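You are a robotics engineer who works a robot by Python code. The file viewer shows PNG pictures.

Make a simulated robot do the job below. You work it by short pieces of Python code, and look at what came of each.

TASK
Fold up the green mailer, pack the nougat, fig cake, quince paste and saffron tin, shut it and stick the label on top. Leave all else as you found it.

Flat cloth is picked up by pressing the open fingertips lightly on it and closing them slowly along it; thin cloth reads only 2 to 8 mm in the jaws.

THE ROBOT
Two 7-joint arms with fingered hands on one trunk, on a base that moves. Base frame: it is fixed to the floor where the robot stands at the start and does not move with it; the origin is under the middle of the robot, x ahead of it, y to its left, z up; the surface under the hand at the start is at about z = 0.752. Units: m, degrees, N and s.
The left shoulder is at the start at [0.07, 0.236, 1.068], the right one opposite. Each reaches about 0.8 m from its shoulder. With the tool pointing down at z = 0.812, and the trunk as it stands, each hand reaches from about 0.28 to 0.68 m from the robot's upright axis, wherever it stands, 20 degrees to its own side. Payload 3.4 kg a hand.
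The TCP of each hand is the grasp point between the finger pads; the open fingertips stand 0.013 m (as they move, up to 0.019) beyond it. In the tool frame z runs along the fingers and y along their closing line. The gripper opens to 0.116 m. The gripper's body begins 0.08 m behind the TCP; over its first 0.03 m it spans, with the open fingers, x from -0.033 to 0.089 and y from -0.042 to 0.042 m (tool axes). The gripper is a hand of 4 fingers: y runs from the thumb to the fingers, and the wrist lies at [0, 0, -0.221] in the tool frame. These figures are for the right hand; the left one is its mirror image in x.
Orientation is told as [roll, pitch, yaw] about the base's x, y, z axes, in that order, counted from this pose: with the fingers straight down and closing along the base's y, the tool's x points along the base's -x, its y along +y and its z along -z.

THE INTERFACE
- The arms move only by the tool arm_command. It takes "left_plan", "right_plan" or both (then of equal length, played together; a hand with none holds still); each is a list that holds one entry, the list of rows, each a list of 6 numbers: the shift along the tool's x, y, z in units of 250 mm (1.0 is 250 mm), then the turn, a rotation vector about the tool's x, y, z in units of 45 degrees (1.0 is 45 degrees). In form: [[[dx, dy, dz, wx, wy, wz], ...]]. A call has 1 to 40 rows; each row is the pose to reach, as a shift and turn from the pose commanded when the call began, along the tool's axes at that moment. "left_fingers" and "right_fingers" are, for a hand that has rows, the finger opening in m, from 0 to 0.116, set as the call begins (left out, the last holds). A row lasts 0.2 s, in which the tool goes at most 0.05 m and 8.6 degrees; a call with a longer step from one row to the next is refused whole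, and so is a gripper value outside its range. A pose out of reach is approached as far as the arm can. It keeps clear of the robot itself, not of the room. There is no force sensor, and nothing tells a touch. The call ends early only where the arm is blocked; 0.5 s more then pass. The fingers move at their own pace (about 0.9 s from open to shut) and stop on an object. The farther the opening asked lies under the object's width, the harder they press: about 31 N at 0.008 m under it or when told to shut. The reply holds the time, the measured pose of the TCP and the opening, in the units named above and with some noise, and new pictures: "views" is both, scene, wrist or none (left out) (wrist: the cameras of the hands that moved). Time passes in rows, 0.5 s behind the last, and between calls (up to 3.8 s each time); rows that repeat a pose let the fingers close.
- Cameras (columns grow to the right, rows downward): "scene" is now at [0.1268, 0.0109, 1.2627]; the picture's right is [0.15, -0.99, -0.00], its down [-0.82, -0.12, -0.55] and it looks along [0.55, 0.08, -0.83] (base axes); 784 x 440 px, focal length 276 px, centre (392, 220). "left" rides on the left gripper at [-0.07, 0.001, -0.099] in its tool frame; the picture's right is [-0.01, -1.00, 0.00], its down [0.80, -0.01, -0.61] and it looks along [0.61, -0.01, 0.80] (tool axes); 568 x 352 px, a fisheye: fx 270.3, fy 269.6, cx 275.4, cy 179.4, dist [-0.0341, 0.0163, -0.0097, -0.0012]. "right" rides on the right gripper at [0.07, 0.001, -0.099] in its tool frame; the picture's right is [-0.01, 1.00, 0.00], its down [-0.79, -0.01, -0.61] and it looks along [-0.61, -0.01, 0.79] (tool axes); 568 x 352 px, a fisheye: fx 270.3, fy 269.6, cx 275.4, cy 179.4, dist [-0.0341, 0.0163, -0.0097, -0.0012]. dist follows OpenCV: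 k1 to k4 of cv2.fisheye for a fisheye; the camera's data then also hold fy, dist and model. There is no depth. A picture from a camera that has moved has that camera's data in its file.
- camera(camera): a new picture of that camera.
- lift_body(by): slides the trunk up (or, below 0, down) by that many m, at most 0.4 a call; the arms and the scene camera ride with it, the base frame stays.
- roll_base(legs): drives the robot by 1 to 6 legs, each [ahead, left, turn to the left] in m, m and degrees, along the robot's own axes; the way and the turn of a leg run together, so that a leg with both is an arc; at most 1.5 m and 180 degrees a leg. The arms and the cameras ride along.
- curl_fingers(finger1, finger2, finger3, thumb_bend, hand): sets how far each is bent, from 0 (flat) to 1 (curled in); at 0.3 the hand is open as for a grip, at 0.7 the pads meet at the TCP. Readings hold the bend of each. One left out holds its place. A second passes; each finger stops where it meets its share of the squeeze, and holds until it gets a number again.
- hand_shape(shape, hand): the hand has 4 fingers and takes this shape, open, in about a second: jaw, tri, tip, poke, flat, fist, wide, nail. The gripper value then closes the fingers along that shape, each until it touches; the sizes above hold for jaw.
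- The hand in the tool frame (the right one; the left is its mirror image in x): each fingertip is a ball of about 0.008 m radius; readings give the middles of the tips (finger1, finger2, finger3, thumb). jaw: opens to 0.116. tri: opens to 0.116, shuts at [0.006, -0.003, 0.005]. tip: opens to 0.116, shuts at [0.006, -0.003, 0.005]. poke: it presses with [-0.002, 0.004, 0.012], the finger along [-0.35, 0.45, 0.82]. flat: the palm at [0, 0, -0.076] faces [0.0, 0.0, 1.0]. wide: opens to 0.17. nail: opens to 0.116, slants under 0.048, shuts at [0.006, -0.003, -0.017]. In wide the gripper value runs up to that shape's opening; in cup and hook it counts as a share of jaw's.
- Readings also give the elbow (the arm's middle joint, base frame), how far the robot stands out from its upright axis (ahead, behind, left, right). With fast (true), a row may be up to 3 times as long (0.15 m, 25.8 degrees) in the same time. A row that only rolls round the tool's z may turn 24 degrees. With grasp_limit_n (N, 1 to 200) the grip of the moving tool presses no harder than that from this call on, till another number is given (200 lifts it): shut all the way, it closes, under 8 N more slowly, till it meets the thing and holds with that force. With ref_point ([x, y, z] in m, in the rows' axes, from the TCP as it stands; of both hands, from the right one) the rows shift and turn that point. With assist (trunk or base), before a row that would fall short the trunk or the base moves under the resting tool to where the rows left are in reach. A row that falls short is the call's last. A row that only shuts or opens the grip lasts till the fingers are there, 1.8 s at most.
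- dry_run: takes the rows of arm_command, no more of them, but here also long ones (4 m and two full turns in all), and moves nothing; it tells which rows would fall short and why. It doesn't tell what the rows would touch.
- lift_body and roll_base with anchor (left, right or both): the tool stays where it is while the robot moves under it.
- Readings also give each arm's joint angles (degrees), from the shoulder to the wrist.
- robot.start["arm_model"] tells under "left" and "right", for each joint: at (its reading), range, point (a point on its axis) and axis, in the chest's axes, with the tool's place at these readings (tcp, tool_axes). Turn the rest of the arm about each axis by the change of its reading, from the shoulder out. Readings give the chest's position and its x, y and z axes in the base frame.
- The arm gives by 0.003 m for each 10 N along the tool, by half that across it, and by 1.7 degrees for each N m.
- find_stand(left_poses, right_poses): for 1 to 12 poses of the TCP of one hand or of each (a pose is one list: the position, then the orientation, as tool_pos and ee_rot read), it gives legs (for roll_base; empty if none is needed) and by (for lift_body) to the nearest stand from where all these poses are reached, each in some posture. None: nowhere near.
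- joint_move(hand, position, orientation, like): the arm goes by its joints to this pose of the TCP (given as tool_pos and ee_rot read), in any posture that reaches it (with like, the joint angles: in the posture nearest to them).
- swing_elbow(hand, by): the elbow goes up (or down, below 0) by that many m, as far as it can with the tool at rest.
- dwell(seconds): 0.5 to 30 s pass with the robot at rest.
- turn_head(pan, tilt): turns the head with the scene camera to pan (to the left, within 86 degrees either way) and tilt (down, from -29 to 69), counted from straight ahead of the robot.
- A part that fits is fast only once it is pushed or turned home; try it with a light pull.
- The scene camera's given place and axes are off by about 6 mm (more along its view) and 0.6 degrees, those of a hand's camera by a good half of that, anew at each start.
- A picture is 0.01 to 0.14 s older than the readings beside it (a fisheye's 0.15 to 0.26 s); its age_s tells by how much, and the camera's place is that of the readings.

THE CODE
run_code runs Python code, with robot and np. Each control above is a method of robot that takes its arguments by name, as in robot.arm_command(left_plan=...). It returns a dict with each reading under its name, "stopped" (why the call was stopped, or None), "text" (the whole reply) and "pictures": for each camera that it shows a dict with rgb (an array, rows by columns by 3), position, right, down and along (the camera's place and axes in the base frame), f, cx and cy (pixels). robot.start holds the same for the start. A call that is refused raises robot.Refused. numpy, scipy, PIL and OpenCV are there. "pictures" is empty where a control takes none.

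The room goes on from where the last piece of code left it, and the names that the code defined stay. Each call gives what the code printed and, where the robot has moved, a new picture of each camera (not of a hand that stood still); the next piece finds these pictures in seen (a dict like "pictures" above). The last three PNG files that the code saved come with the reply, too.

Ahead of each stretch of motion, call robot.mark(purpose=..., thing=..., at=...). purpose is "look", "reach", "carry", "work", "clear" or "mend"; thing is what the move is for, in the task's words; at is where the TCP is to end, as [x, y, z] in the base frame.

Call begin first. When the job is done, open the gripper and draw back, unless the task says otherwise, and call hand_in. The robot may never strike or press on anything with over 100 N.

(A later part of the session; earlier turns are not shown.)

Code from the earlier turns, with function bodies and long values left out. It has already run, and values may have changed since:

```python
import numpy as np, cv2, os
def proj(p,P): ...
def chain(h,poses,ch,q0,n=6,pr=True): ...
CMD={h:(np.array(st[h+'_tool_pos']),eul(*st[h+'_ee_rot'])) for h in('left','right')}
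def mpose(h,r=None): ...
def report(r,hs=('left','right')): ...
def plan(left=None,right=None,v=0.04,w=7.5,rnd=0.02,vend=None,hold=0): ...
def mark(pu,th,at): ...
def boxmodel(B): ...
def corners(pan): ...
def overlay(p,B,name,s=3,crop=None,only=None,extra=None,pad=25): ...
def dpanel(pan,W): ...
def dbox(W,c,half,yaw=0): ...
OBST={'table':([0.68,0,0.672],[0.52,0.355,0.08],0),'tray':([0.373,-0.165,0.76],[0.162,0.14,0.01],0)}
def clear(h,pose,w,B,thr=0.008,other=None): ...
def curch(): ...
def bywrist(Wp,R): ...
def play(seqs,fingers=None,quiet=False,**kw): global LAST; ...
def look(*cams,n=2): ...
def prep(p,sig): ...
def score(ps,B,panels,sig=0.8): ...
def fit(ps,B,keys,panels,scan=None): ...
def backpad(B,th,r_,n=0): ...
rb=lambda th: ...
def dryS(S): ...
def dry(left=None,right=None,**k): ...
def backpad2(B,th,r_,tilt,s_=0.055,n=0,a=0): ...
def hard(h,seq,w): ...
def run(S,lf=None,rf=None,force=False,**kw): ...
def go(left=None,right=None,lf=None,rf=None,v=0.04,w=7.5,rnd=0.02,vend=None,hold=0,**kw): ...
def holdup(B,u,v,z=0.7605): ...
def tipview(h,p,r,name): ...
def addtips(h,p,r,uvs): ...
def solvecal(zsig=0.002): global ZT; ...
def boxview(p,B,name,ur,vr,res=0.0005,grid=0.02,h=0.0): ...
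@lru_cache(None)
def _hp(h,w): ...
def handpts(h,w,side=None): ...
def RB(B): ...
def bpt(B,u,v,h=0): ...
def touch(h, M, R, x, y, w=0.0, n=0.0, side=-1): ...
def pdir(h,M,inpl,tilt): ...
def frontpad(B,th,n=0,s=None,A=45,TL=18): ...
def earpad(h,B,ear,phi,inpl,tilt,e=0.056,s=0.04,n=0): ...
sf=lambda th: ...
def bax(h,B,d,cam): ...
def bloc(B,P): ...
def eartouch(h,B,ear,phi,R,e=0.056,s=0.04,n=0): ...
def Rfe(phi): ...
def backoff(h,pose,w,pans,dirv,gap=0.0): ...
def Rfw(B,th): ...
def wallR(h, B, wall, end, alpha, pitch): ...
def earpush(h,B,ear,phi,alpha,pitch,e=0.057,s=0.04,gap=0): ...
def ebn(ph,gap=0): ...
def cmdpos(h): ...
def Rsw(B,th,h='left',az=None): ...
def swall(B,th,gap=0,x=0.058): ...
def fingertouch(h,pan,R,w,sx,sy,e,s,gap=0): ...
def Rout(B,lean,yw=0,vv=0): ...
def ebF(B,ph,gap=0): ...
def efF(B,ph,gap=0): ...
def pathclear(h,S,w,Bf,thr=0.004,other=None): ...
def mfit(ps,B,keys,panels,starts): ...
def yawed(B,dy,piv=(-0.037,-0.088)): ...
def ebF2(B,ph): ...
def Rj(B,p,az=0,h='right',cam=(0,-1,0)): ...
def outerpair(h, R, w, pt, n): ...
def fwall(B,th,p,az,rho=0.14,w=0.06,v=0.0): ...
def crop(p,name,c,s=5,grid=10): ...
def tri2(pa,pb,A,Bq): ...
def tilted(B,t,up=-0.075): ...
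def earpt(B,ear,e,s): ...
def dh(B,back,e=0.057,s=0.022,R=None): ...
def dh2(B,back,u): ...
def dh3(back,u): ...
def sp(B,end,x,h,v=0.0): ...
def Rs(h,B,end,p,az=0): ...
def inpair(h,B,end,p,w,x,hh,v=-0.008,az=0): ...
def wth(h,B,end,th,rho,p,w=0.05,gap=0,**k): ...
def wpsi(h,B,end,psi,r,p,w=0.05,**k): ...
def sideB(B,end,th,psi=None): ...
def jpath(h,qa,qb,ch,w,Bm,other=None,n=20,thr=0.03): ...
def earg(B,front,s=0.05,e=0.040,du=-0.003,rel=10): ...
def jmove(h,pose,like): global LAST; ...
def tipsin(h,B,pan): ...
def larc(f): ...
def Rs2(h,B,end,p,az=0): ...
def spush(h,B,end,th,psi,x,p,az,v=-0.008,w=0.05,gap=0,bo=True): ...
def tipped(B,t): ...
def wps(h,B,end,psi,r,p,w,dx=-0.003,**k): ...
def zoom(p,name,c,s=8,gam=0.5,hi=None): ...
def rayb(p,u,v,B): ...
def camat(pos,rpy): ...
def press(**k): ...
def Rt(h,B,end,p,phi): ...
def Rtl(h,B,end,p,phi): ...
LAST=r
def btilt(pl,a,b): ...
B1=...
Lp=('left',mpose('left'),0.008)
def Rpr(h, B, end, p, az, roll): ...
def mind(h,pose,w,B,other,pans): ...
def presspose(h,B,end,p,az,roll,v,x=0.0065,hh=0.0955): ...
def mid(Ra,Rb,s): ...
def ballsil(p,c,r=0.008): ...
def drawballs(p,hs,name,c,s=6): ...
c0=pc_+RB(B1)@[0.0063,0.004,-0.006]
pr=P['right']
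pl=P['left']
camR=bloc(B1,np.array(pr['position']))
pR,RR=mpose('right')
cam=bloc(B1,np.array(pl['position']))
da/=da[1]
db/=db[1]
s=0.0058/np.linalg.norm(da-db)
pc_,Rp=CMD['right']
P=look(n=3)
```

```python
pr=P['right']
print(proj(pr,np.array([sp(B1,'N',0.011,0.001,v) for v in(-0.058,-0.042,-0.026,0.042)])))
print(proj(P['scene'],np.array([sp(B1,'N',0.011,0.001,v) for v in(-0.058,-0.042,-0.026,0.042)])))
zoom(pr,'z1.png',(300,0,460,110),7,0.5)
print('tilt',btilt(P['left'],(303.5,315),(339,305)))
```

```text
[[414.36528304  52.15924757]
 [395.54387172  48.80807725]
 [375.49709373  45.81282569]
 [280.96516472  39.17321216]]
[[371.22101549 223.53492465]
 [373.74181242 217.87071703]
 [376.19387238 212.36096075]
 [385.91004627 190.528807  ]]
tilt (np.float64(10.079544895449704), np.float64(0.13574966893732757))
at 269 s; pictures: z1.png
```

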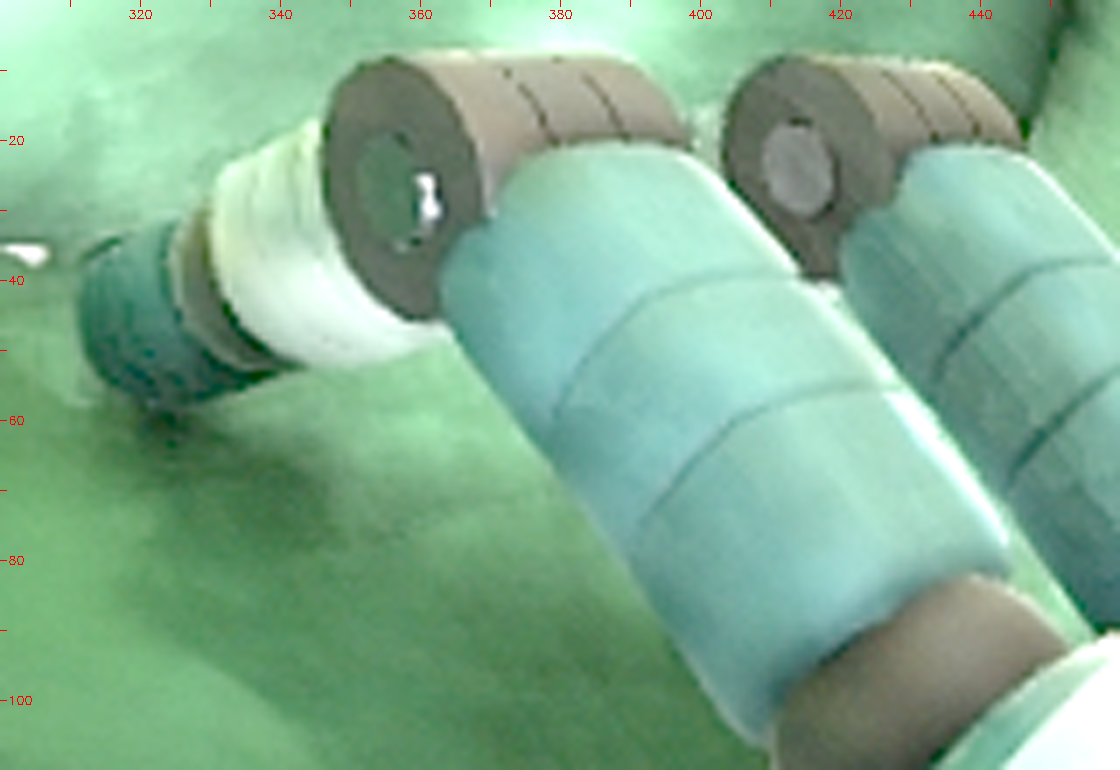

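```python
report(LAST,['left','right'])
P=look(n=3)
B2=mfit([P['scene']],dict(B1,rN=80,iN=100,efF=75,ebF=75),['x','y','yaw','front','oF'],['base','front','oF','iF'],[{},{'yaw':-98}])
overlay(P['scene'],B2,'z1.png',4,crop=(340,130,600,280))
def obsmin(h,pose,w,B,skip=()):
    pts,rad,nm=handpts(h,w);W=pose[0]+pts@pose[1].T
    o={k:(dbox(W,np.array(c),np.array(hf),yw)-rad).min() for k,(c,hf,yw) in OBST.items()}
    for k,pan in boxmodel(B).items():
        if k not in skip:o[k]=(dpanel(pan,W)-rad).min()
    k=min(o,key=o.get);return o[k],k
res=[]
for p_ in(0,8,16,24):
 for az in(35,50,65,80):
  for xx in(0.04,0.055,0.07):
   for v_ in(-0.055,-0.04):
    for w_ in(0.0,0.02):
     b,q=spush('right',B2,'F',27,9,xx,p_,az,v=v_,w=w_)
     m,k=obsmin('right',q,w_,b,skip=('iF','rF'))
     pts,rad,nm=handpts('right',w_);W=q[0]+pts@q[1].T;d=dpanel(boxmodel(b)['iF'],W)-rad
     res.append((m,k,p_,az,xx,v_,w_,nm[d.argmin()],np.round(q[0],3)))
res.sort(key=lambda a:-a[0])
for a in res[:16]:print(round(a[0]*1e3,1),a[1:])
```

```text
left at [0.393  0.3406 0.777 ] [-3.3, 25.0, 171.8] err mm [-0.9  0.1  1. ] deg 0.2 w 0.013 q [57.5, 34.8, -71.4, 110.4, -138.5, 88.0, 150.4]
right at [0.4426 0.3424 0.8548] [-3.2, -19.7, 80.6] err mm [ 0.   0.2 17. ] deg 0.6 w 0.0018 q [83.9, 2.3, -81.2, 61.6, -95.0, 75.3, 68.3]
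379.8 {'x': 0.3763, 'y': 0.2288, 'yaw': -98.6, 'front': 84.2, 'oF': 23.0}
19.5 ('tray', 24, 35, 0.07, -0.055, 0.0, 'mid', array([ 0.291, -0.044,  0.818]))
19.1 ('disp', 24, 35, 0.07, -0.04, 0.0, 'mid', array([ 0.305, -0.046,  0.818]))
18.1 ('tray', 24, 50, 0.07, -0.055, 0.0, 'mid', array([ 0.286, -0.047,  0.816]))
18.1 ('tray', 24, 50, 0.07, -0.04, 0.0, 'mid', array([ 0.301, -0.049,  0.816]))
15.6 ('tray', 24, 65, 0.07, -0.055, 0.0, 'mid', array([ 0.28 , -0.049,  0.814]))
15.6 ('tray', 24, 65, 0.07, -0.04, 0.0, 'mid', array([ 0.295, -0.051,  0.814]))
14.5 ('tray', 16, 35, 0.07, -0.055, 0.0, 'mid', array([ 0.291, -0.042,  0.819]))
14.5 ('tray', 16, 35, 0.07, -0.04, 0.0, 'mid', array([ 0.306, -0.044,  0.819]))
13.2 ('tray', 16, 50, 0.07, -0.055, 0.0, 'mid', array([ 0.286, -0.045,  0.818]))
13.2 ('tray', 16, 50, 0.07, -0.04, 0.0, 'mid', array([ 0.301, -0.047,  0.818]))
11.6 ('tray', 24, 80, 0.07, -0.055, 0.0, 'mid', array([ 0.275, -0.051,  0.81 ]))
11.6 ('tray', 24, 80, 0.07, -0.04, 0.0, 'mid', array([ 0.29 , -0.053,  0.81 ]))
10.3 ('tray', 16, 65, 0.07, -0.055, 0.0, 'mid', array([ 0.281, -0.048,  0.815]))
10.3 ('tray', 16, 65, 0.07, -0.04, 0.0, 'mid', array([ 0.296, -0.05 ,  0.815]))
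10.0 ('tray', 8, 35, 0.07, -0.055, 0.0, 'mid', array([ 0.292, -0.04 ,  0.82 ]))
9.7 ('saf', 8, 35, 0.07, -0.04, 0.0, 'mid', array([ 0.307, -0.042,  0.82 ]))
at 269 s; pictures: z1.png
```

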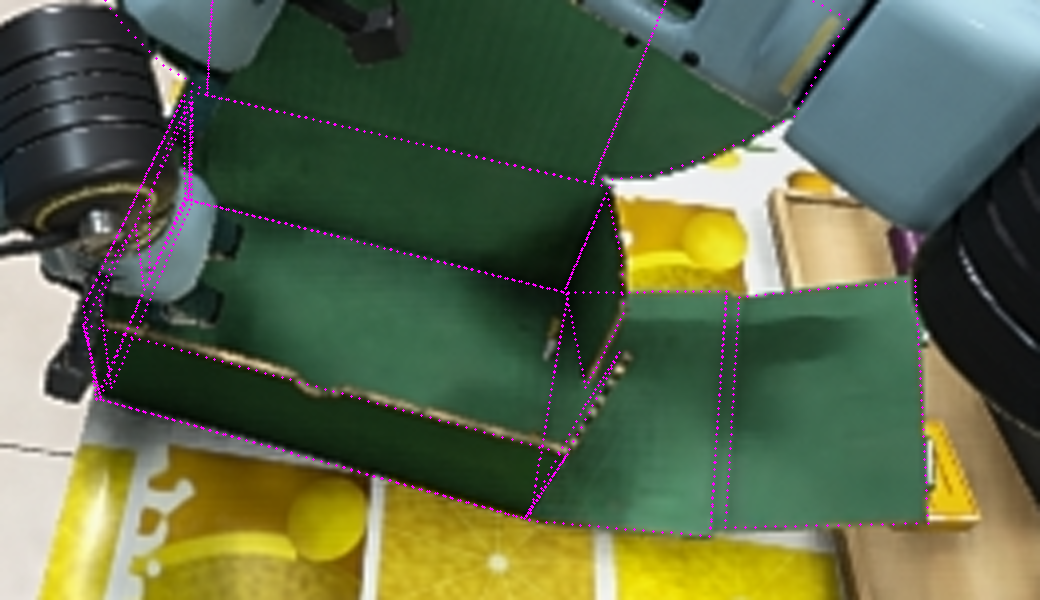

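```python
pc_,Rp=CMD['right'];pm=mpose('right')[0]
lift=(pm+RB(B1)@[0.035,-0.010,0.028],Rp)
mark('clear','green mailer: left side wall',lift[0])
r=press(right=[(pm+[0,0,0.010],Rp),lift],v=0.02,rnd=0.006,force=True)
P=look(n=3)
zoom(P['left'],'z2.png',(250,270,380,352),9,0.5)
zoom(P['right'],'z1.png',(200,0,460,160),4,0.5)
```

```text
right at [0.4278 0.313  0.8834] [-2.8, -19.9, 80.6] err mm [0.7 3.6 0.6] deg 0.2 w 0.001 q [85.7, 11.3, -79.4, 74.5, -93.5, 78.3, 72.6]
at 270 s; pictures: scene, right, z2.png, z1.png
```

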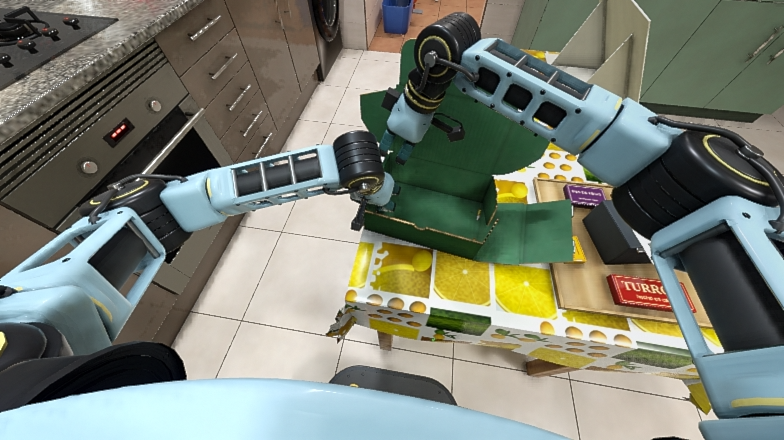

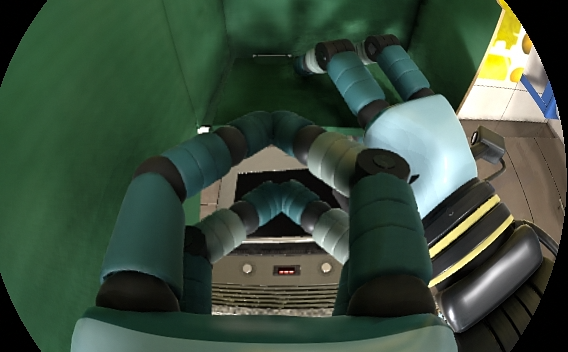

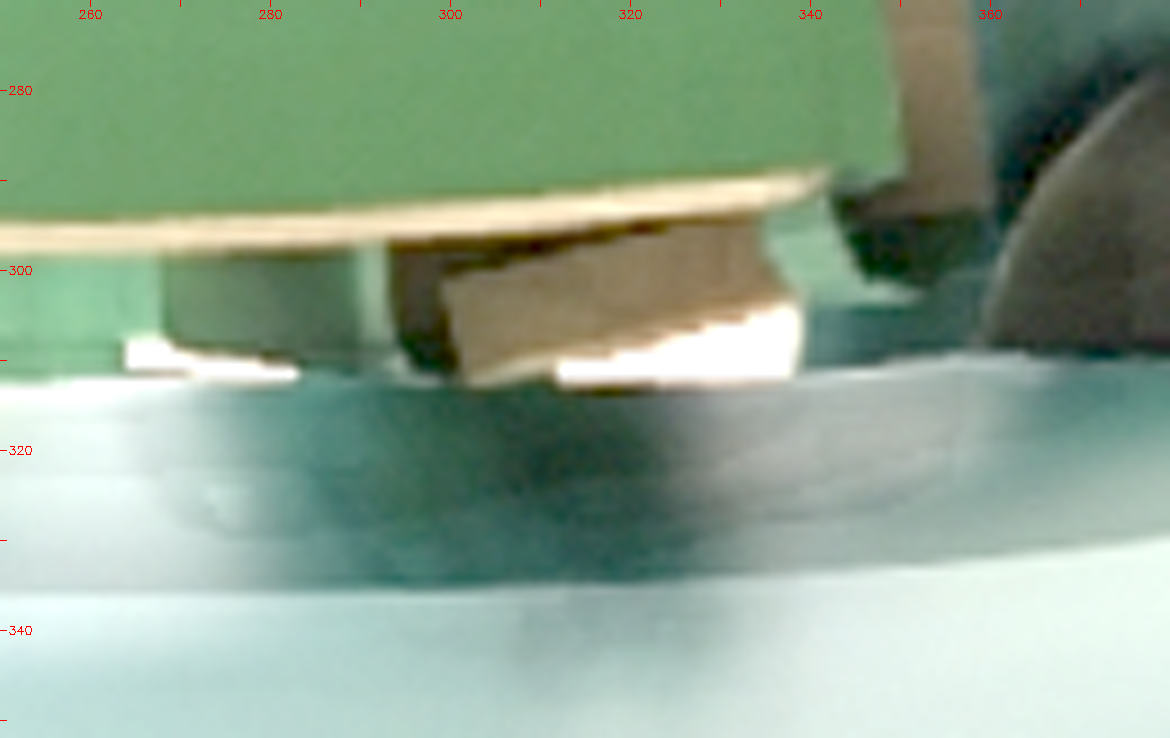

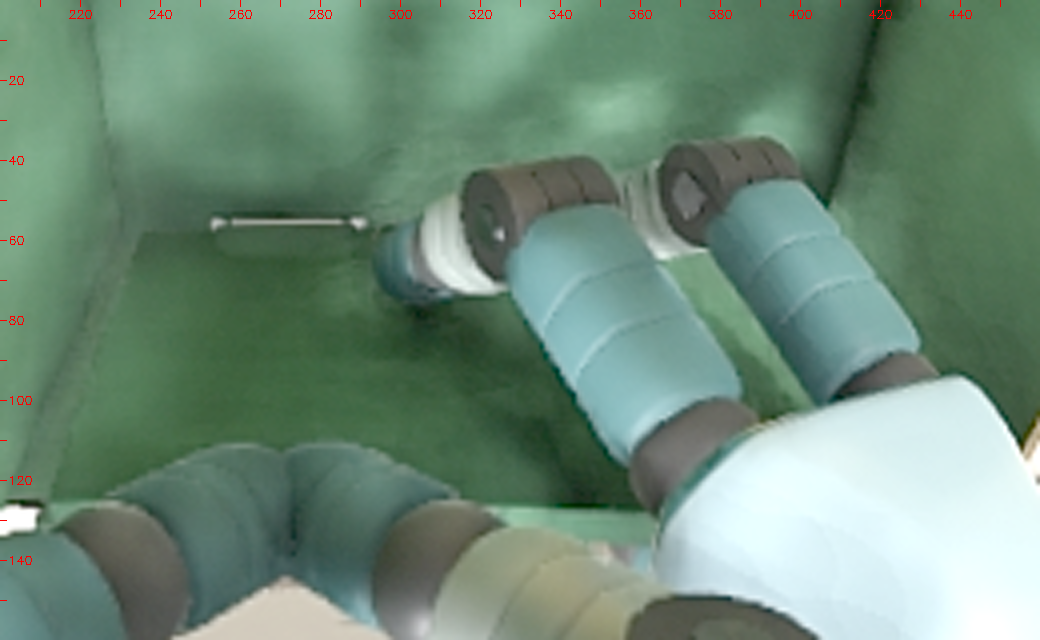

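```python
B2=mfit([P['scene']],dict(B2,efF=68,ebF=75,rN=80,iN=100),['x','y','yaw','front','oF','iF','back','lid'],['base','front','back','lid','tuck','dN','dF','oF','iF'],[{},{'oF':26,'iF':0}])
seqF=[(23,10,0.068,12,48,-0.045,0.0),(36,10,0.066,16,42,-0.042,0.0),(50,10,0.062,26,30,-0.033,0.02),(65,12,0.058,42,17,-0.022,0.04),(78,18,0.055,56,8,-0.014,0.05),(87,36,0.052,67,4,-0.010,0.05)]
WF=[]
for th,ps_,xx,p_,az,v_,w_ in seqF:
    b,q=spush('right',B2,'F',th,ps_,xx,p_,az,v=v_,w=w_)
    b['efF']=b['ebF']=min(90,60+th/3)
    pts,rad,nm=handpts('right',w_);W=q[0]+pts@q[1].T;M=boxmodel(b)['iF'];d=dpanel(M,W)-rad;i=d.argmin()
    loc=M[0][:3,:3].T@(W[i]-M[0][:3,3])
    print(th,ps_,np.round(q[0],3),np.round(bloc(B2,q[0]),3),nm[i],np.round(loc,3),clear('right',q,w_,b,0.012));WF.append(q)
for ps_,r_,p_ in[(60,0.05,72),(80,0.048,76),(100,0.046,82),(128,0.045,90)]:
    q=wps('right',B2,'F',ps_,r_,p_,0.06);b=sideB(dict(B2,efF=90,ebF=90),'F',90,ps_)
    print(ps_,np.round(bloc(B2,q[0]),3),clear('right',q,0.06,b,0.012));WF.append(q)
chain('right',[(bpt(B2,0.10,-0.06,0.15),mid(CMD['right'][1],WF[0][1],0.5))]+WF,curch(),LAST['right_joint angles'])
```

```text
649.2 {'x': 0.3768, 'y': 0.2286, 'yaw': -99.0, 'front': 84.5, 'oF': 24.1, 'iF': 7.4, 'back': 85.4, 'lid': -5.3}
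23 10 [ 0.296 -0.049  0.806] [ 0.286 -0.037  0.053] mid [ 0.086 -0.057 -0.01 ] ['tray:prox -1', 'saf:mid 11', 'nou:palm 11', 'iF:mid -0']
36 10 [ 0.304 -0.028  0.84 ] [ 0.265 -0.032  0.087] mid [ 0.082 -0.049 -0.011] ['iF:mid -0']
50 10 [ 0.317 -0.002  0.857] [ 0.237 -0.023  0.104] mid [ 0.079 -0.038 -0.011] ['iF:mid 0']
65 12 [0.333 0.027 0.872] [ 0.206 -0.011  0.119] tip [ 0.058 -0.023 -0.01 ] ['iF:tip 0']
78 18 [0.345 0.059 0.884] [ 0.173 -0.005  0.13 ] tip [ 0.055 -0.02  -0.01 ] ['iF:tip 0']
87 36 [0.35  0.097 0.885] [ 0.134 -0.006  0.131] tip [ 0.052 -0.022 -0.01 ] ['iF:tip -0']
60 [ 0.117 -0.008  0.116] ['iF:tip 1']
80 [ 0.109 -0.008  0.103] ['iF:tip 0']
100 [ 0.107 -0.008  0.09 ] ['iF:tip -1']
128 [ 0.112 -0.008  0.072] ['iF:tip -2']
[0.302 0.139 0.904] [ 56.  82. -65. 137. -81.  33. 113.] err 0.000 0.0 elbow [ 0.03 -0.26  1.04]
[ 0.296 -0.049  0.806] [  45.  102. -100.  125.   66.   35.   -5.] err 0.000 0.0 elbow [-0.06 -0.26  1.08]
[ 0.304 -0.028  0.84 ] [ 35. 106. -81. 130.  58.  26.   9.] err 0.000 0.0 elbow [-0.06 -0.26  1.11]
[ 0.317 -0.002  0.857] [ 12. 109. -46. 128.  22.  20.  52.] err 0.000 0.0 elbow [-0.03 -0.26  1.14]
[0.333 0.027 0.872] [-18. 124.  -7. 123.  -1.  26.  87.] err 0.000 0.0 elbow [ 0.04 -0.22  1.2 ]
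[0.345 0.059 0.884] [-30. 129.  16. 117. -31.  36. 119.] err 0.000 0.0 elbow [ 0.08 -0.2   1.21]
[0.35  0.097 0.885] [-39. 137.  32. 113. -44.  44. 137.] err 0.000 0.0 elbow [ 0.12 -0.16  1.22]
[0.351 0.114 0.87 ] [-46. 141.  39. 110. -50.  48. 142.] err 0.000 0.0 elbow [ 0.14 -0.15  1.21]
[0.352 0.122 0.856] [-50. 144.  42. 109. -55.  50. 147.] err 0.000 0.0 elbow [ 0.16 -0.13  1.2 ]
[0.352 0.124 0.843] [-56. 146.  48. 106. -63.  56. 154.] err 0.001 0.3 elbow [ 0.17 -0.13  1.19]
[0.351 0.12  0.826] [-64. 146.  56. 103. -72.  67. 160.] err 0.009 2.0 elbow [ 0.19 -0.12  1.16]
at 270 s; pictures: none, as the robot has not moved
```

```python
def buildF(B,seq,pr_=True):
    out=[]
    for th,ps_,xx,p_,az,v_,w_ in seq:
        b,q=spush('right',B,'F',th,ps_,xx,p_,az,v=v_,w=w_)
        b['efF']=b['ebF']=min(90,60+th/3)
        pts,rad,nm=handpts('right',w_);W=q[0]+pts@q[1].T;M=boxmodel(b)['iF'];d=dpanel(M,W)-rad;i=d.argmin()
        T=np.array([[sx*0.019,sy*(w_/2+0.007),0.005] for sx in(1,-1) for sy in(1,-1)])@q[1].T+q[0];Tl=(T-M[0][:3,3])@M[0][:3,:3]
        if pr_:print(th,ps_,np.round(q[0],3),nm[i],np.round(M[0][:3,:3].T@(W[i]-M[0][:3,3]),3),'tipsx',np.round(Tl[:,0],3),clear('right',q,w_,b,0.016))
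        out.append(q)
    return out
for p_,az,xx in[(20,35,0.068),(24,35,0.07),(20,30,0.07),(26,30,0.072),(16,35,0.072)]:
    print(p_,az,xx,end=' ');buildF(B2,[(24,12.5,xx,p_,az,-0.045,0.0)])
seqF=[(24,12.5,0.069,22,34,-0.045,0.0),(37,12.5,0.066,25,30,-0.042,0.0),(50,12.5,0.062,32,24,-0.033,0.02),(65,13,0.058,44,15,-0.022,0.04),(78,18,0.055,57,8,-0.014,0.05),(87,36,0.052,67,4,-0.010,0.05)]
WF=buildF(B2,seqF)
WG=[wps('right',B2,'F',ps_,r_,p_,0.06) for ps_,r_,p_ in[(60,0.05,72),(80,0.048,76),(100,0.046,82),(128,0.045,90)]]
bF=sideB(B2,'F',24,12.5);M=boxmodel(bF)['iF'][0];ex,ez=M[:3,0],M[:3,2]
pre1=(WF[0][0]+ex*0.012-ez*0.004,WF[0][1]);pre0=(WF[0][0]+ex*0.045+[0,0,0.012],mid(WF[0][1],CMD['right'][1],0.08))
via=(bpt(B2,0.12,-0.04,0.165),mid(CMD['right'][1],WF[0][1],0.55));via2=(pre0[0]+[0.005,0.02,0.05],mid(CMD['right'][1],WF[0][1],0.85))
S=plan(right=[via,via2,pre0,pre1],v=0.045,w=8,vend=(0.02,0.012))
for i,q in enumerate(S['right']):
    c=clear('right',q,0,bF,0.015,Lp)
    if c:print(i,c)
print(dryS(S))
dry(right=[via,via2,pre0,pre1]+WF+WG)
```

```text
20 35 0.068 24 12.5 [ 0.3   -0.045  0.813] mid [ 0.083 -0.051 -0.011] tipsx [0.068 0.064 0.086 0.081] ['tray:prox 12', 'iF:mid -0']
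24 35 0.07 24 12.5 [ 0.299 -0.047  0.815] mid [ 0.085 -0.05  -0.01 ] tipsx [0.07  0.066 0.088 0.084] ['iF:mid -0']
20 30 0.07 24 12.5 [ 0.301 -0.044  0.815] mid [ 0.085 -0.051 -0.01 ] tipsx [0.07  0.066 0.085 0.081] ['tray:prox 14', 'iF:mid -0']
26 30 0.072 24 12.5 [ 0.3   -0.047  0.816] mid [ 0.087 -0.05  -0.009] tipsx [0.072 0.069 0.087 0.084] ['iF:mid 0']
16 35 0.072 24 12.5 [ 0.3   -0.046  0.818] mid [ 0.087 -0.052 -0.009] tipsx [0.072 0.067 0.09  0.084] ['tray:prox 13', 'iF:mid -0']
24 12.5 [ 0.3   -0.045  0.814] mid [ 0.084 -0.051 -0.01 ] tipsx [0.069 0.065 0.086 0.082] ['tray:prox 14', 'iF:mid -0']
37 12.5 [ 0.307 -0.023  0.846] mid [ 0.083 -0.046 -0.011] tipsx [0.067 0.06  0.079 0.073] ['iF:mid -0']
50 12.5 [ 0.319 -0.     0.86 ] mid [ 0.079 -0.037 -0.011] tipsx [0.061 0.043 0.069 0.051] ['iF:mid -0']
65 13 [0.334 0.028 0.874] tip [ 0.058 -0.023 -0.01 ] tipsx [0.057 0.027 0.059 0.029] ['iF:tip 0']
78 18 [0.345 0.059 0.884] tip [ 0.055 -0.02  -0.01 ] tipsx [0.054 0.014 0.054 0.014] ['iF:tip 0']
87 36 [0.35  0.097 0.885] tip [ 0.052 -0.022 -0.01 ] tipsx [ 0.052 -0.001  0.05  -0.003] ['iF:tip -0']
15 ['disp:prox -2']
16 ['disp:prox 3']
17 ['disp:prox 8', 'iF:tip 14']
18 ['disp:prox 12', 'iF:tip 11']
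19 ['iF:mid 9']
(True, '20 rows: every row is in reach')
29 rows: every row is in reach
at 270 s; pictures: scene
```

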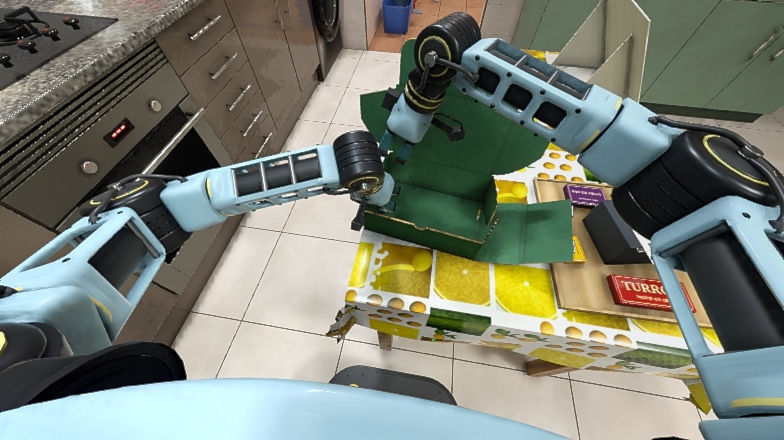

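```python
seqF[0]=(24,12.5,0.067,22,36,-0.047,0.0)
WF=buildF(B2,seqF,False)
ev=RB(B2)[:,1]
pre1=(WF[0][0]+ex*0.006-ez*0.003-ev*0.004,WF[0][1]);pre0=(WF[0][0]+ex*0.028-ev*0.028+[0,0,0.002],mid(WF[0][1],CMD['right'][1],0.03))
via=(bpt(B2,0.12,-0.05,0.165),mid(CMD['right'][1],WF[0][1],0.55));via2=(pre0[0]+[-0.003,0.006,0.05],mid(CMD['right'][1],WF[0][1],0.88))
S=plan(right=[via,via2,pre0,pre1],v=0.045,w=8,rnd=0.015,vend=(0.02,0.012))
for i,q in enumerate(S['right']):
    c=clear('right',q,0,bF,0.018,Lp)
    if c:print(i,c)
print(dryS(S))
```

```text
0 ['hand:prox 15']
16 ['iF:tip 13']
17 ['iF:tip 11']
18 ['iF:mid 8']
19 ['tray:prox 13', 'iF:mid 5']
(True, '20 rows: every row is in reach')
at 270 s; pictures: scene
```

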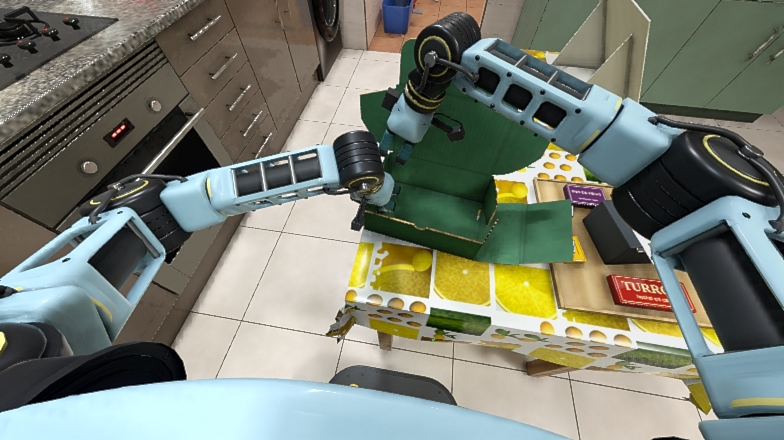

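```python
OBST['label']=([0.315,-0.198,0.833],[0.028,0.04,0.003],12)
pLc,RLc=CMD['left']
mark('reach','green mailer: free end of the right side wall',pre0[0])
S=plan(right=[via,via2,pre0],left=[(pLc-[0,0,0.002],RLc)],v=0.045,w=8,rnd=0.015)
print([clear('right',q,0,bF,0.02) for q in S['right'][-6:]])
r=run(S,lf=0.0,rf=0.0,grasp_limit_n=200,force=True)
print(r['right_elbow'])
P=look(n=3)
overlay(P['right'],bF,'z1.png',2,crop=(0,0,568,352),only=['oF','iF','rF','front'])
overlay(P['scene'],bF,'z2.png',4,crop=(340,130,620,300))
```

```text
[[], [], [], [], ['iF:tip 14'], ['iF:tip 15']]
left at [0.3935 0.3388 0.7754] [-3.1, 24.9, 171.6] err mm [-0.4 -1.7  1.4] deg 0.2 w 0.0125 q [57.2, 34.8, -71.6, 110.5, -138.8, 87.7, 150.6]
right at [ 0.2669 -0.0631  0.83  ] [67.6, -2.5, -42.1] err mm [ 0.9 -0.6 -0.2] deg 0.3 w 0.001 q [72.0, 114.5, -110.0, 126.1, -3.1, 29.4, 58.5]
[-0.123, -0.2513, 1.0887]
at 274 s; pictures: scene, right, z1.png, z2.png
```

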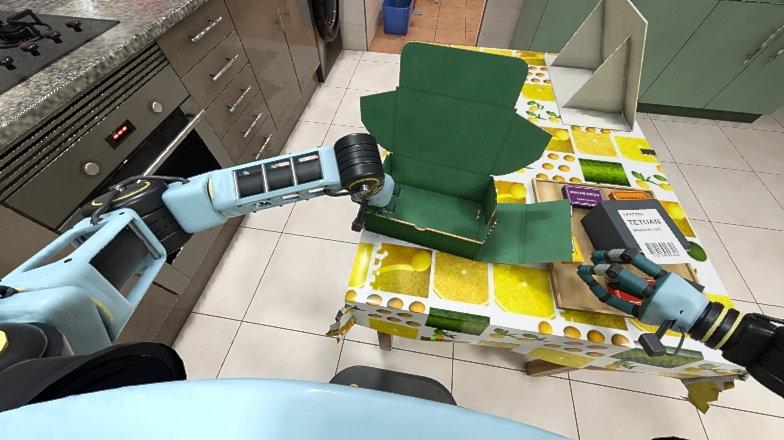

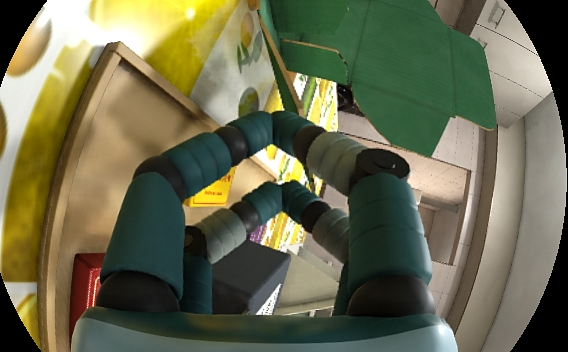

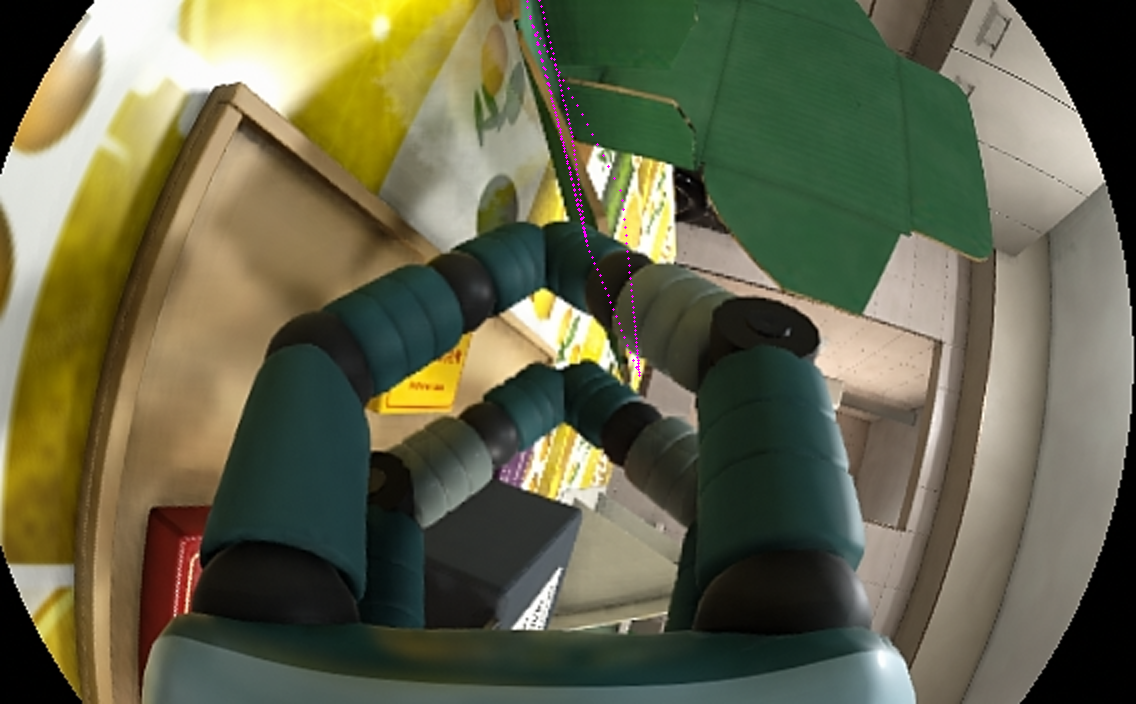

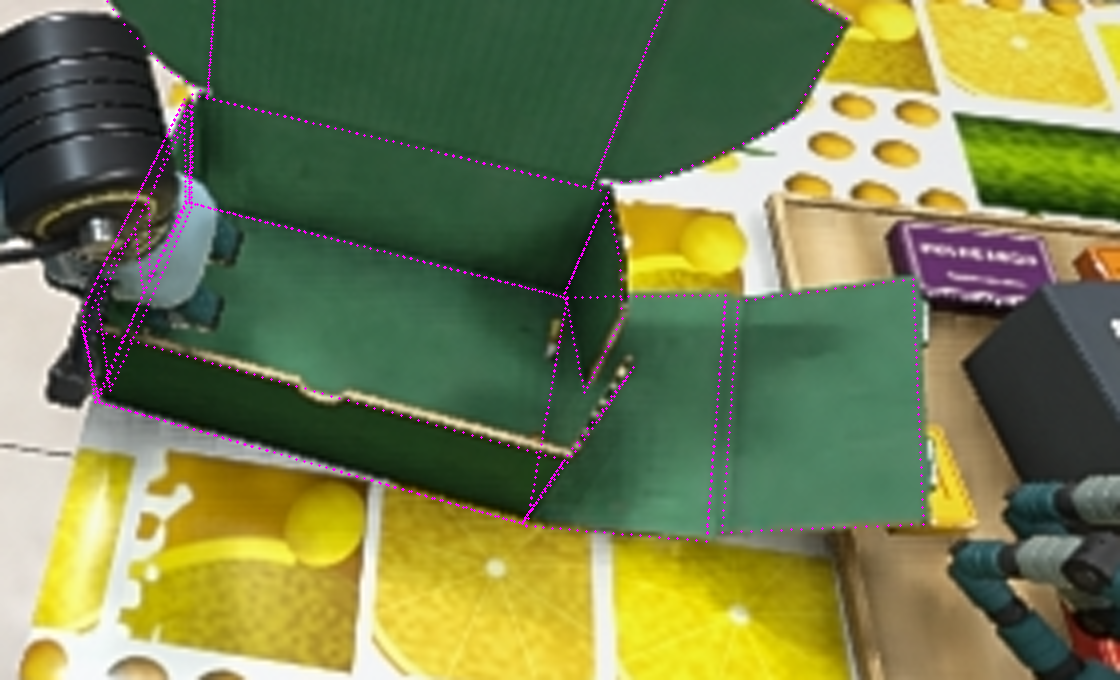

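```python
W1=buildF(B2,[(24,12.5,0.067,22,36,-0.047,0.0),(37,12.5,0.062,24,30,-0.043,0.0),(52,12.5,0.058,29,22,-0.033,0.0)])
dn=np.array([0,0,-0.003])
pre1=(W1[0][0]+ex*0.008-ez*0.003-ev*0.006+dn,W1[0][1])
S=plan(right=[pre1,(W1[0][0]+dn-ex*0.002,W1[0][1]),W1[1],W1[2]],v=0.018,rnd=0.006)
print([clear('right',q,0,None,0.012) for q in S['right']])
mark('work','green mailer: raise the right side wall and roll it over the ears',WG[-1][0])
r=run(S,force=True)
print(r['right_elbow'])
P=look(n=3)
b=sideB(B2,'F',52,12.5)
overlay(P['right'],b,'z1.png',2,crop=(0,0,568,352),only=['oF','iF','rF','front'])
overlay(P['scene'],b,'z2.png',4,crop=(340,130,620,300))
```

```text
24 12.5 [ 0.297 -0.045  0.812] mid [ 0.087 -0.055 -0.009] tipsx [0.067 0.063 0.085 0.081] ['tray:prox 12', 'iF:mid -0']
37 12.5 [ 0.307 -0.022  0.842] mid [ 0.084 -0.049 -0.011] tipsx [0.063 0.056 0.075 0.068] ['iF:mid -0']
52 12.5 [0.324 0.011 0.87 ] mid [ 0.081 -0.037 -0.011] tipsx [0.059 0.05  0.065 0.057] ['iF:mid -0']
[[], [], ['tray:prox 9'], [], [], [], [], [], []]
right at [0.3224 0.0094 0.8683] [60.9, 0.1, -31.3] err mm [-1.3 -1.8 -1.4] deg 0.3 w 0.001 q [58.8, 98.5, -79.7, 124.9, -33.8, 29.1, 102.7]
[-0.0408, -0.2669, 1.0822]
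at 277 s; pictures: scene, right, z1.png, z2.png
```

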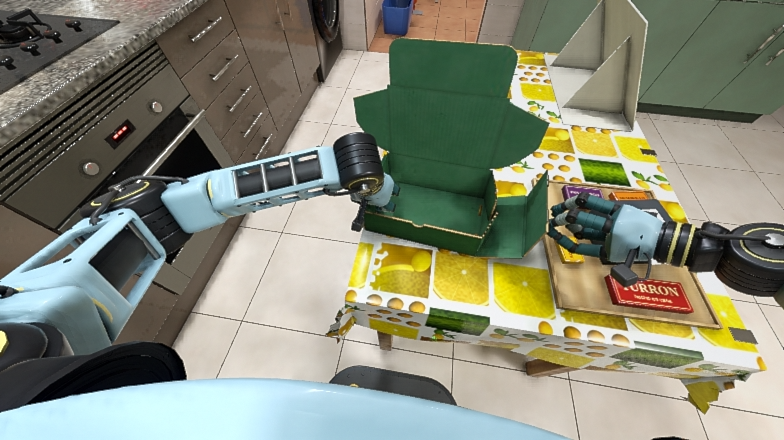

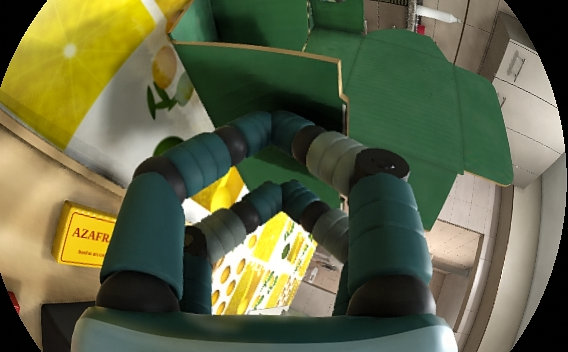

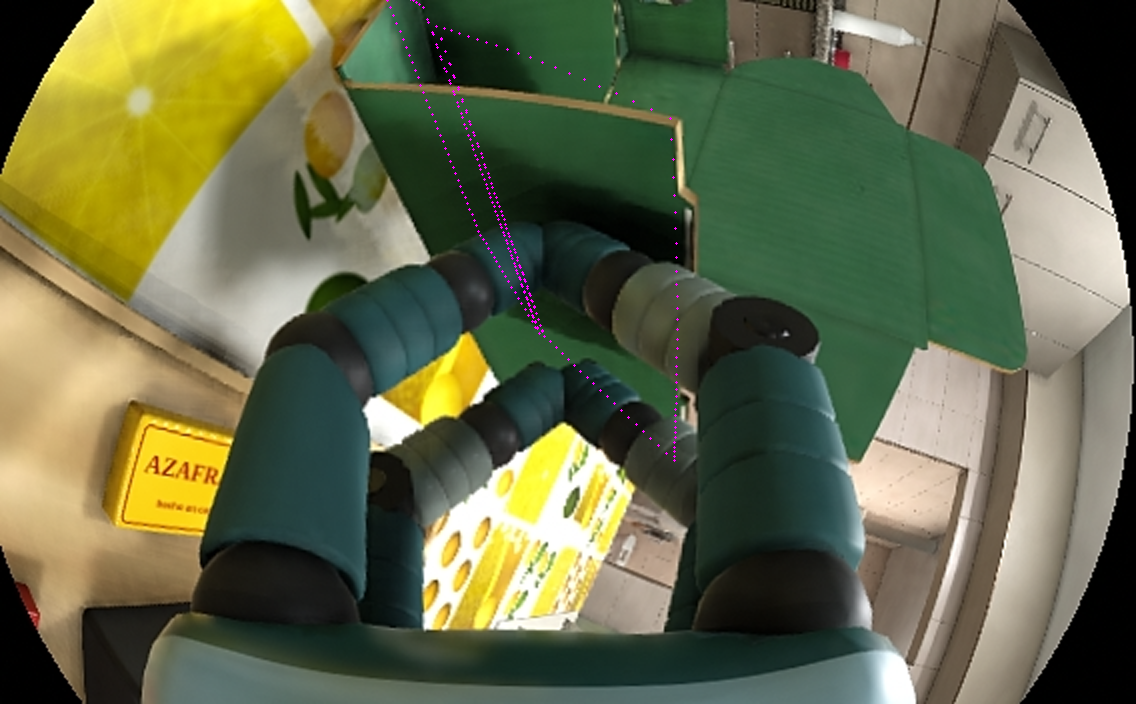

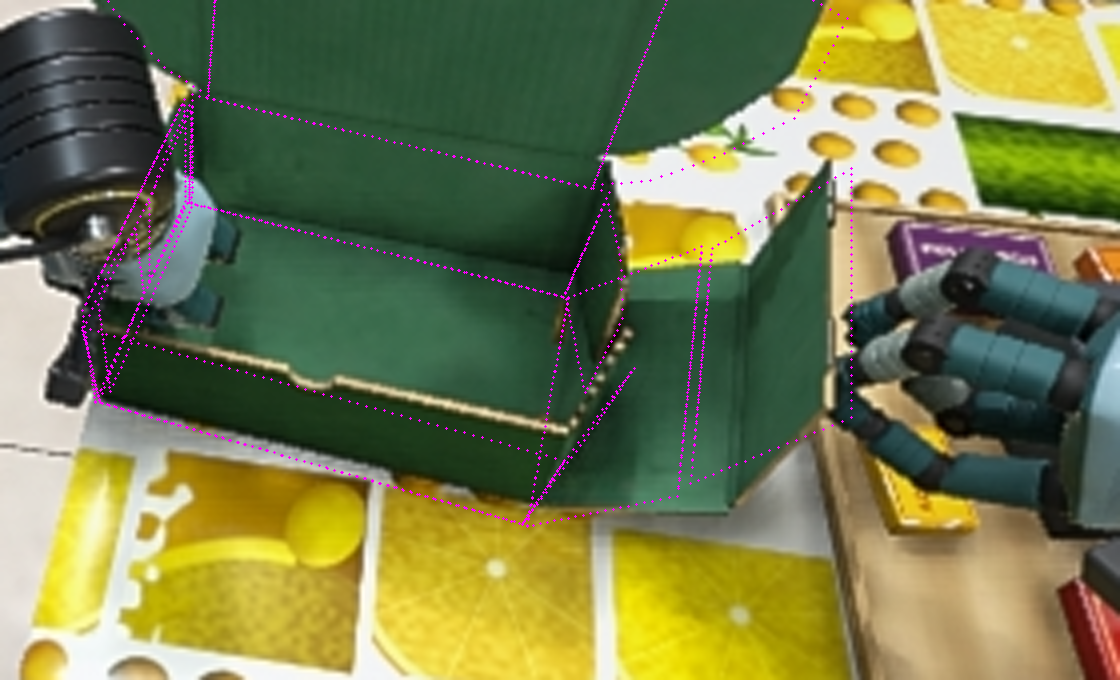

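```python
B3=mfit([P['scene'],P['right']],dict(B2,rF=30,iF=30,oF=22,pitch=-2),['x','y','z','yaw','pitch','oF','rF','iF'],['base','front','back','lid','tuck','dN','dF','oF','iF'],[{},{'yaw':-97,'x':0.38},{'pitch':-3,'z':0.759},{'pitch':-1,'yaw':-96,'x':0.382}])
B3=mfit([P['scene'],P['right']],B3,['efF','ebF'],['efF','ebF'],[{},{'efF':72,'ebF':78},{'efF':64,'ebF':70}])
overlay(P['scene'],B3,'z2.png',4,crop=(340,130,620,300))
zoom(P['scene'],'z1.png',(460,160,560,270),9,0.6)
zoom(P['left'],'z3.png',(250,270,380,352),7,0.5)
```

```text
939.9 {'x': 0.3787, 'y': 0.2268, 'z': 0.7609, 'yaw': -98.1, 'pitch': -3.7, 'oF': 23.3, 'rF': 30.7, 'iF': 30.7}
108.3 {'efF': 71.0, 'ebF': 77.2}
at 277 s; pictures: z2.png, z1.png, z3.png
```

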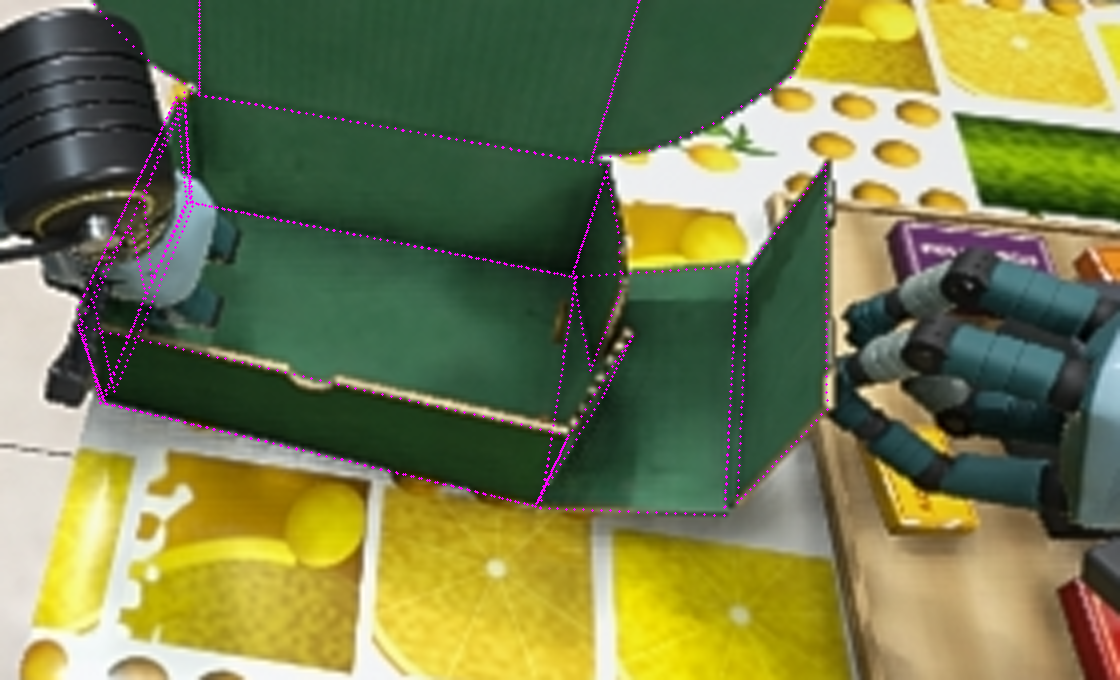

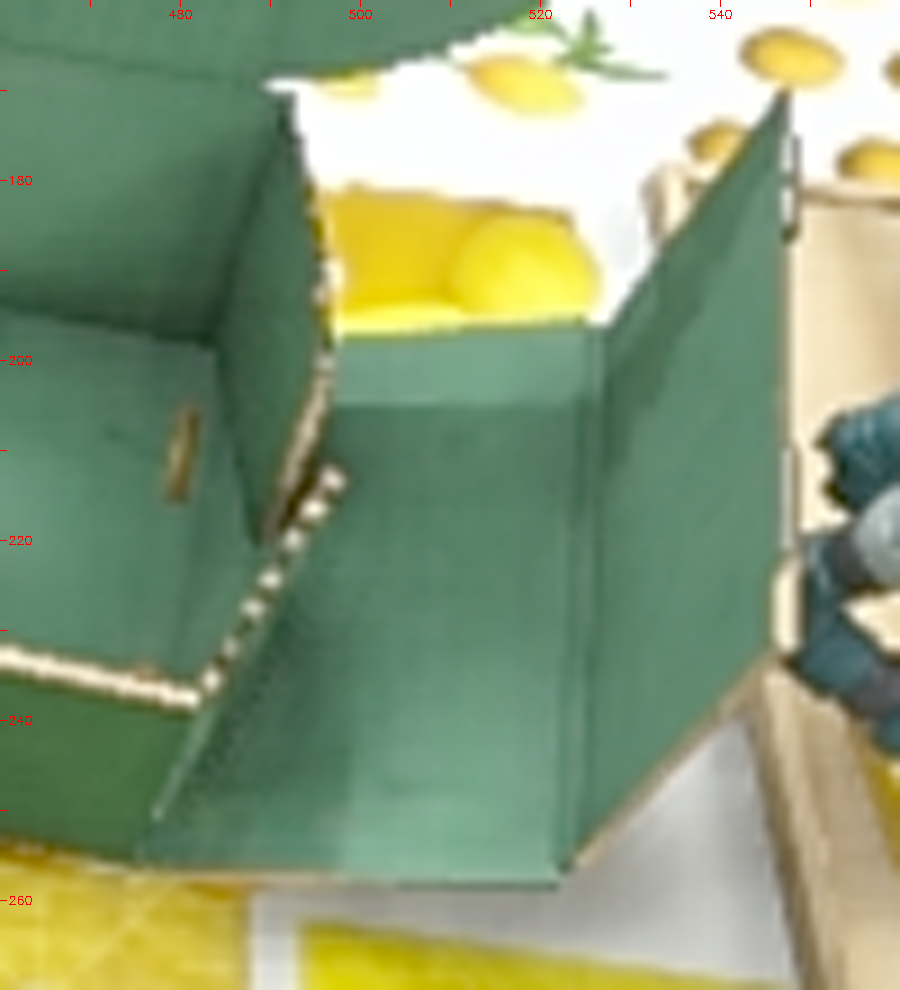

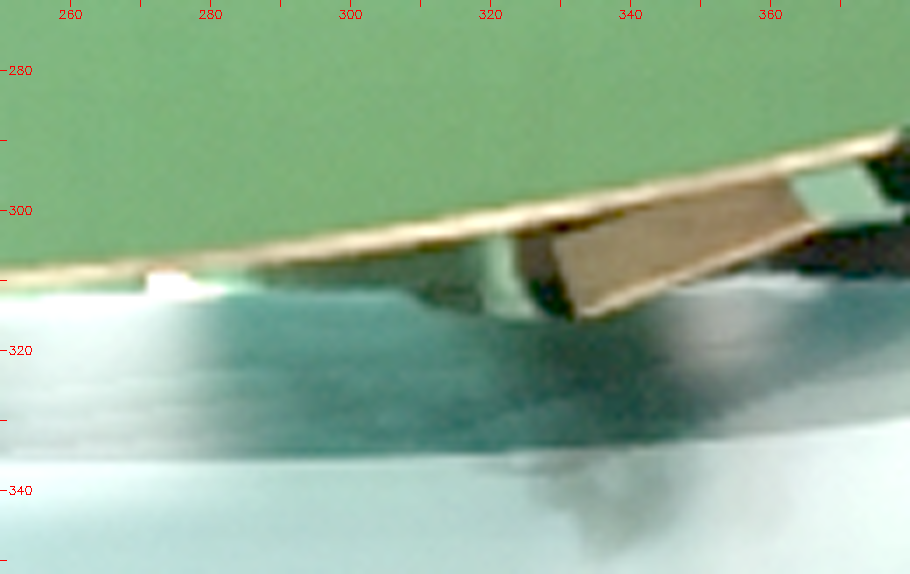

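```python
B2=dict(B2,efF=71,ebF=77,oF=23.3,rF=6,iF=7)
Re=Rpr('right',B2,'N',68,0,180)   # points inward/down, camera on the right
print(np.round(RB(B2).T@Re,2))
def earp(x,hh=0.060): return (sp(B2,'F',x,hh,0.0)-Re@np.array([-0.019,0,0.005]),Re)
e0=earp(-0.030,0.095);e1=earp(-0.026);e2=earp(0.031,0.064)
pn,Rn_=CMD['right']
a1=(pn+[-0.006,-0.030,0.012],mid(Rn_,Re,0.05));a2=(pn+[0.010,-0.012,0.065],mid(Rn_,Re,0.45));a3=(e0[0]+[0,-0.006,0.025],mid(Rn_,Re,0.92))
S=plan(right=[a1,a2,a3,e0,e1],v=0.035,rnd=0.015,vend=(0.015,0.015))
for i,q in enumerate(S['right']):
    c=clear('right',q,0.07 if i>3 else 0,B2,0.012)
    if c:print(i,c)
print(dryS(S))
for x_ in(-0.01,0.01,0.031):
    al=np.degrees(np.arctan2(x_+0.009,0.0395));print(x_,round(al),clear('right',earp(x_,0.062),0.07,dict(B2,efF=90+al,ebF=90+al),0.012))
```

```text
[[ 0.93  0.   -0.37]
 [ 0.   -1.    0.  ]
 [-0.37 -0.   -0.93]]
16 ['efF:tip 8']
17 ['efF:tip 5', 'ebF:tip 10']
18 ['efF:tip 4', 'ebF:tip 9', 'oF:tip 10', 'rF:tip 12']
(True, '19 rows: every row is in reach')
-0.01 -1 ['efF:tip 1', 'ebF:tip 1']
0.01 26 ['efF:tip 0', 'ebF:tip -0']
0.031 45 ['efF:tip -2', 'ebF:tip -3']
at 277 s; pictures: scene
```

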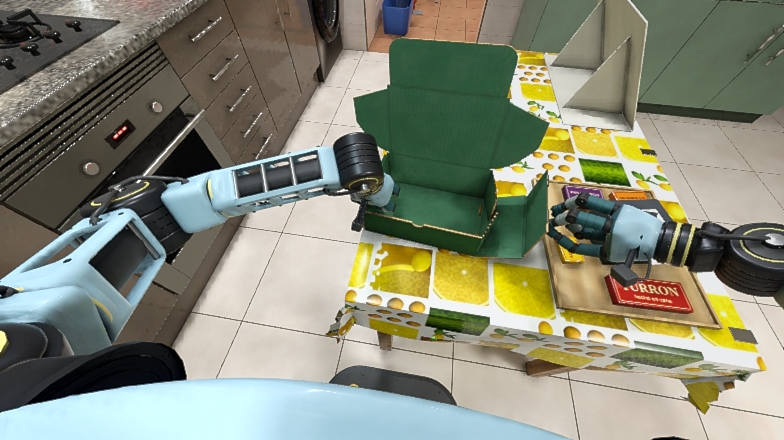

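```python
mark('mend','green mailer: bend the right ears in, as they stop the side wall',e2[0])
S=plan(right=[a1,a2,a3,e0,e1,e2],v=0.035,rnd=0.01,vend=(0.07,0.018))
sq=S['right']
run({'right':sq[:5]},force=True,quiet=True)
r=run({'right':sq[5:]},rf=0.07,force=True)
print(r['right_elbow'])
P=look(n=3)
B3=mfit([P['scene'],P['right']],dict(B2,efF=135,ebF=135,pitch=-1),['x','y','z','yaw','pitch','oF'],['base','front','back','lid','tuck','dN','oF','iF'],[{},{'pitch':-3,'z':0.759}])
B3=mfit([P['scene'],P['right']],B3,['efF','ebF'],['efF','ebF'],[{},{'efF':128,'ebF':128},{'efF':141,'ebF':141}])
overlay(P['scene'],B3,'z2.png',4,crop=(340,130,620,300))
overlay(P['right'],B3,'z1.png',2,crop=(0,0,568,352),only=['efF','ebF','base'])
```

```text
right at [0.3609 0.1256 0.8143] [-0.1, -22.2, 81.0] err mm [ 0.7  2.2 -0.7] deg 0.2 w 0.0695 q [71.8, 52.0, -77.3, 108.1, -91.3, 71.7, 62.6]
[0.1511, -0.1871, 1.0153]
765.8 {'x': 0.3784, 'y': 0.2282, 'z': 0.7529, 'yaw': -98.8, 'pitch': -0.3, 'oF': 25.1}
121.9 {'efF': 142.2, 'ebF': 140.9}
at 283 s; pictures: scene, right, z2.png, z1.png
```

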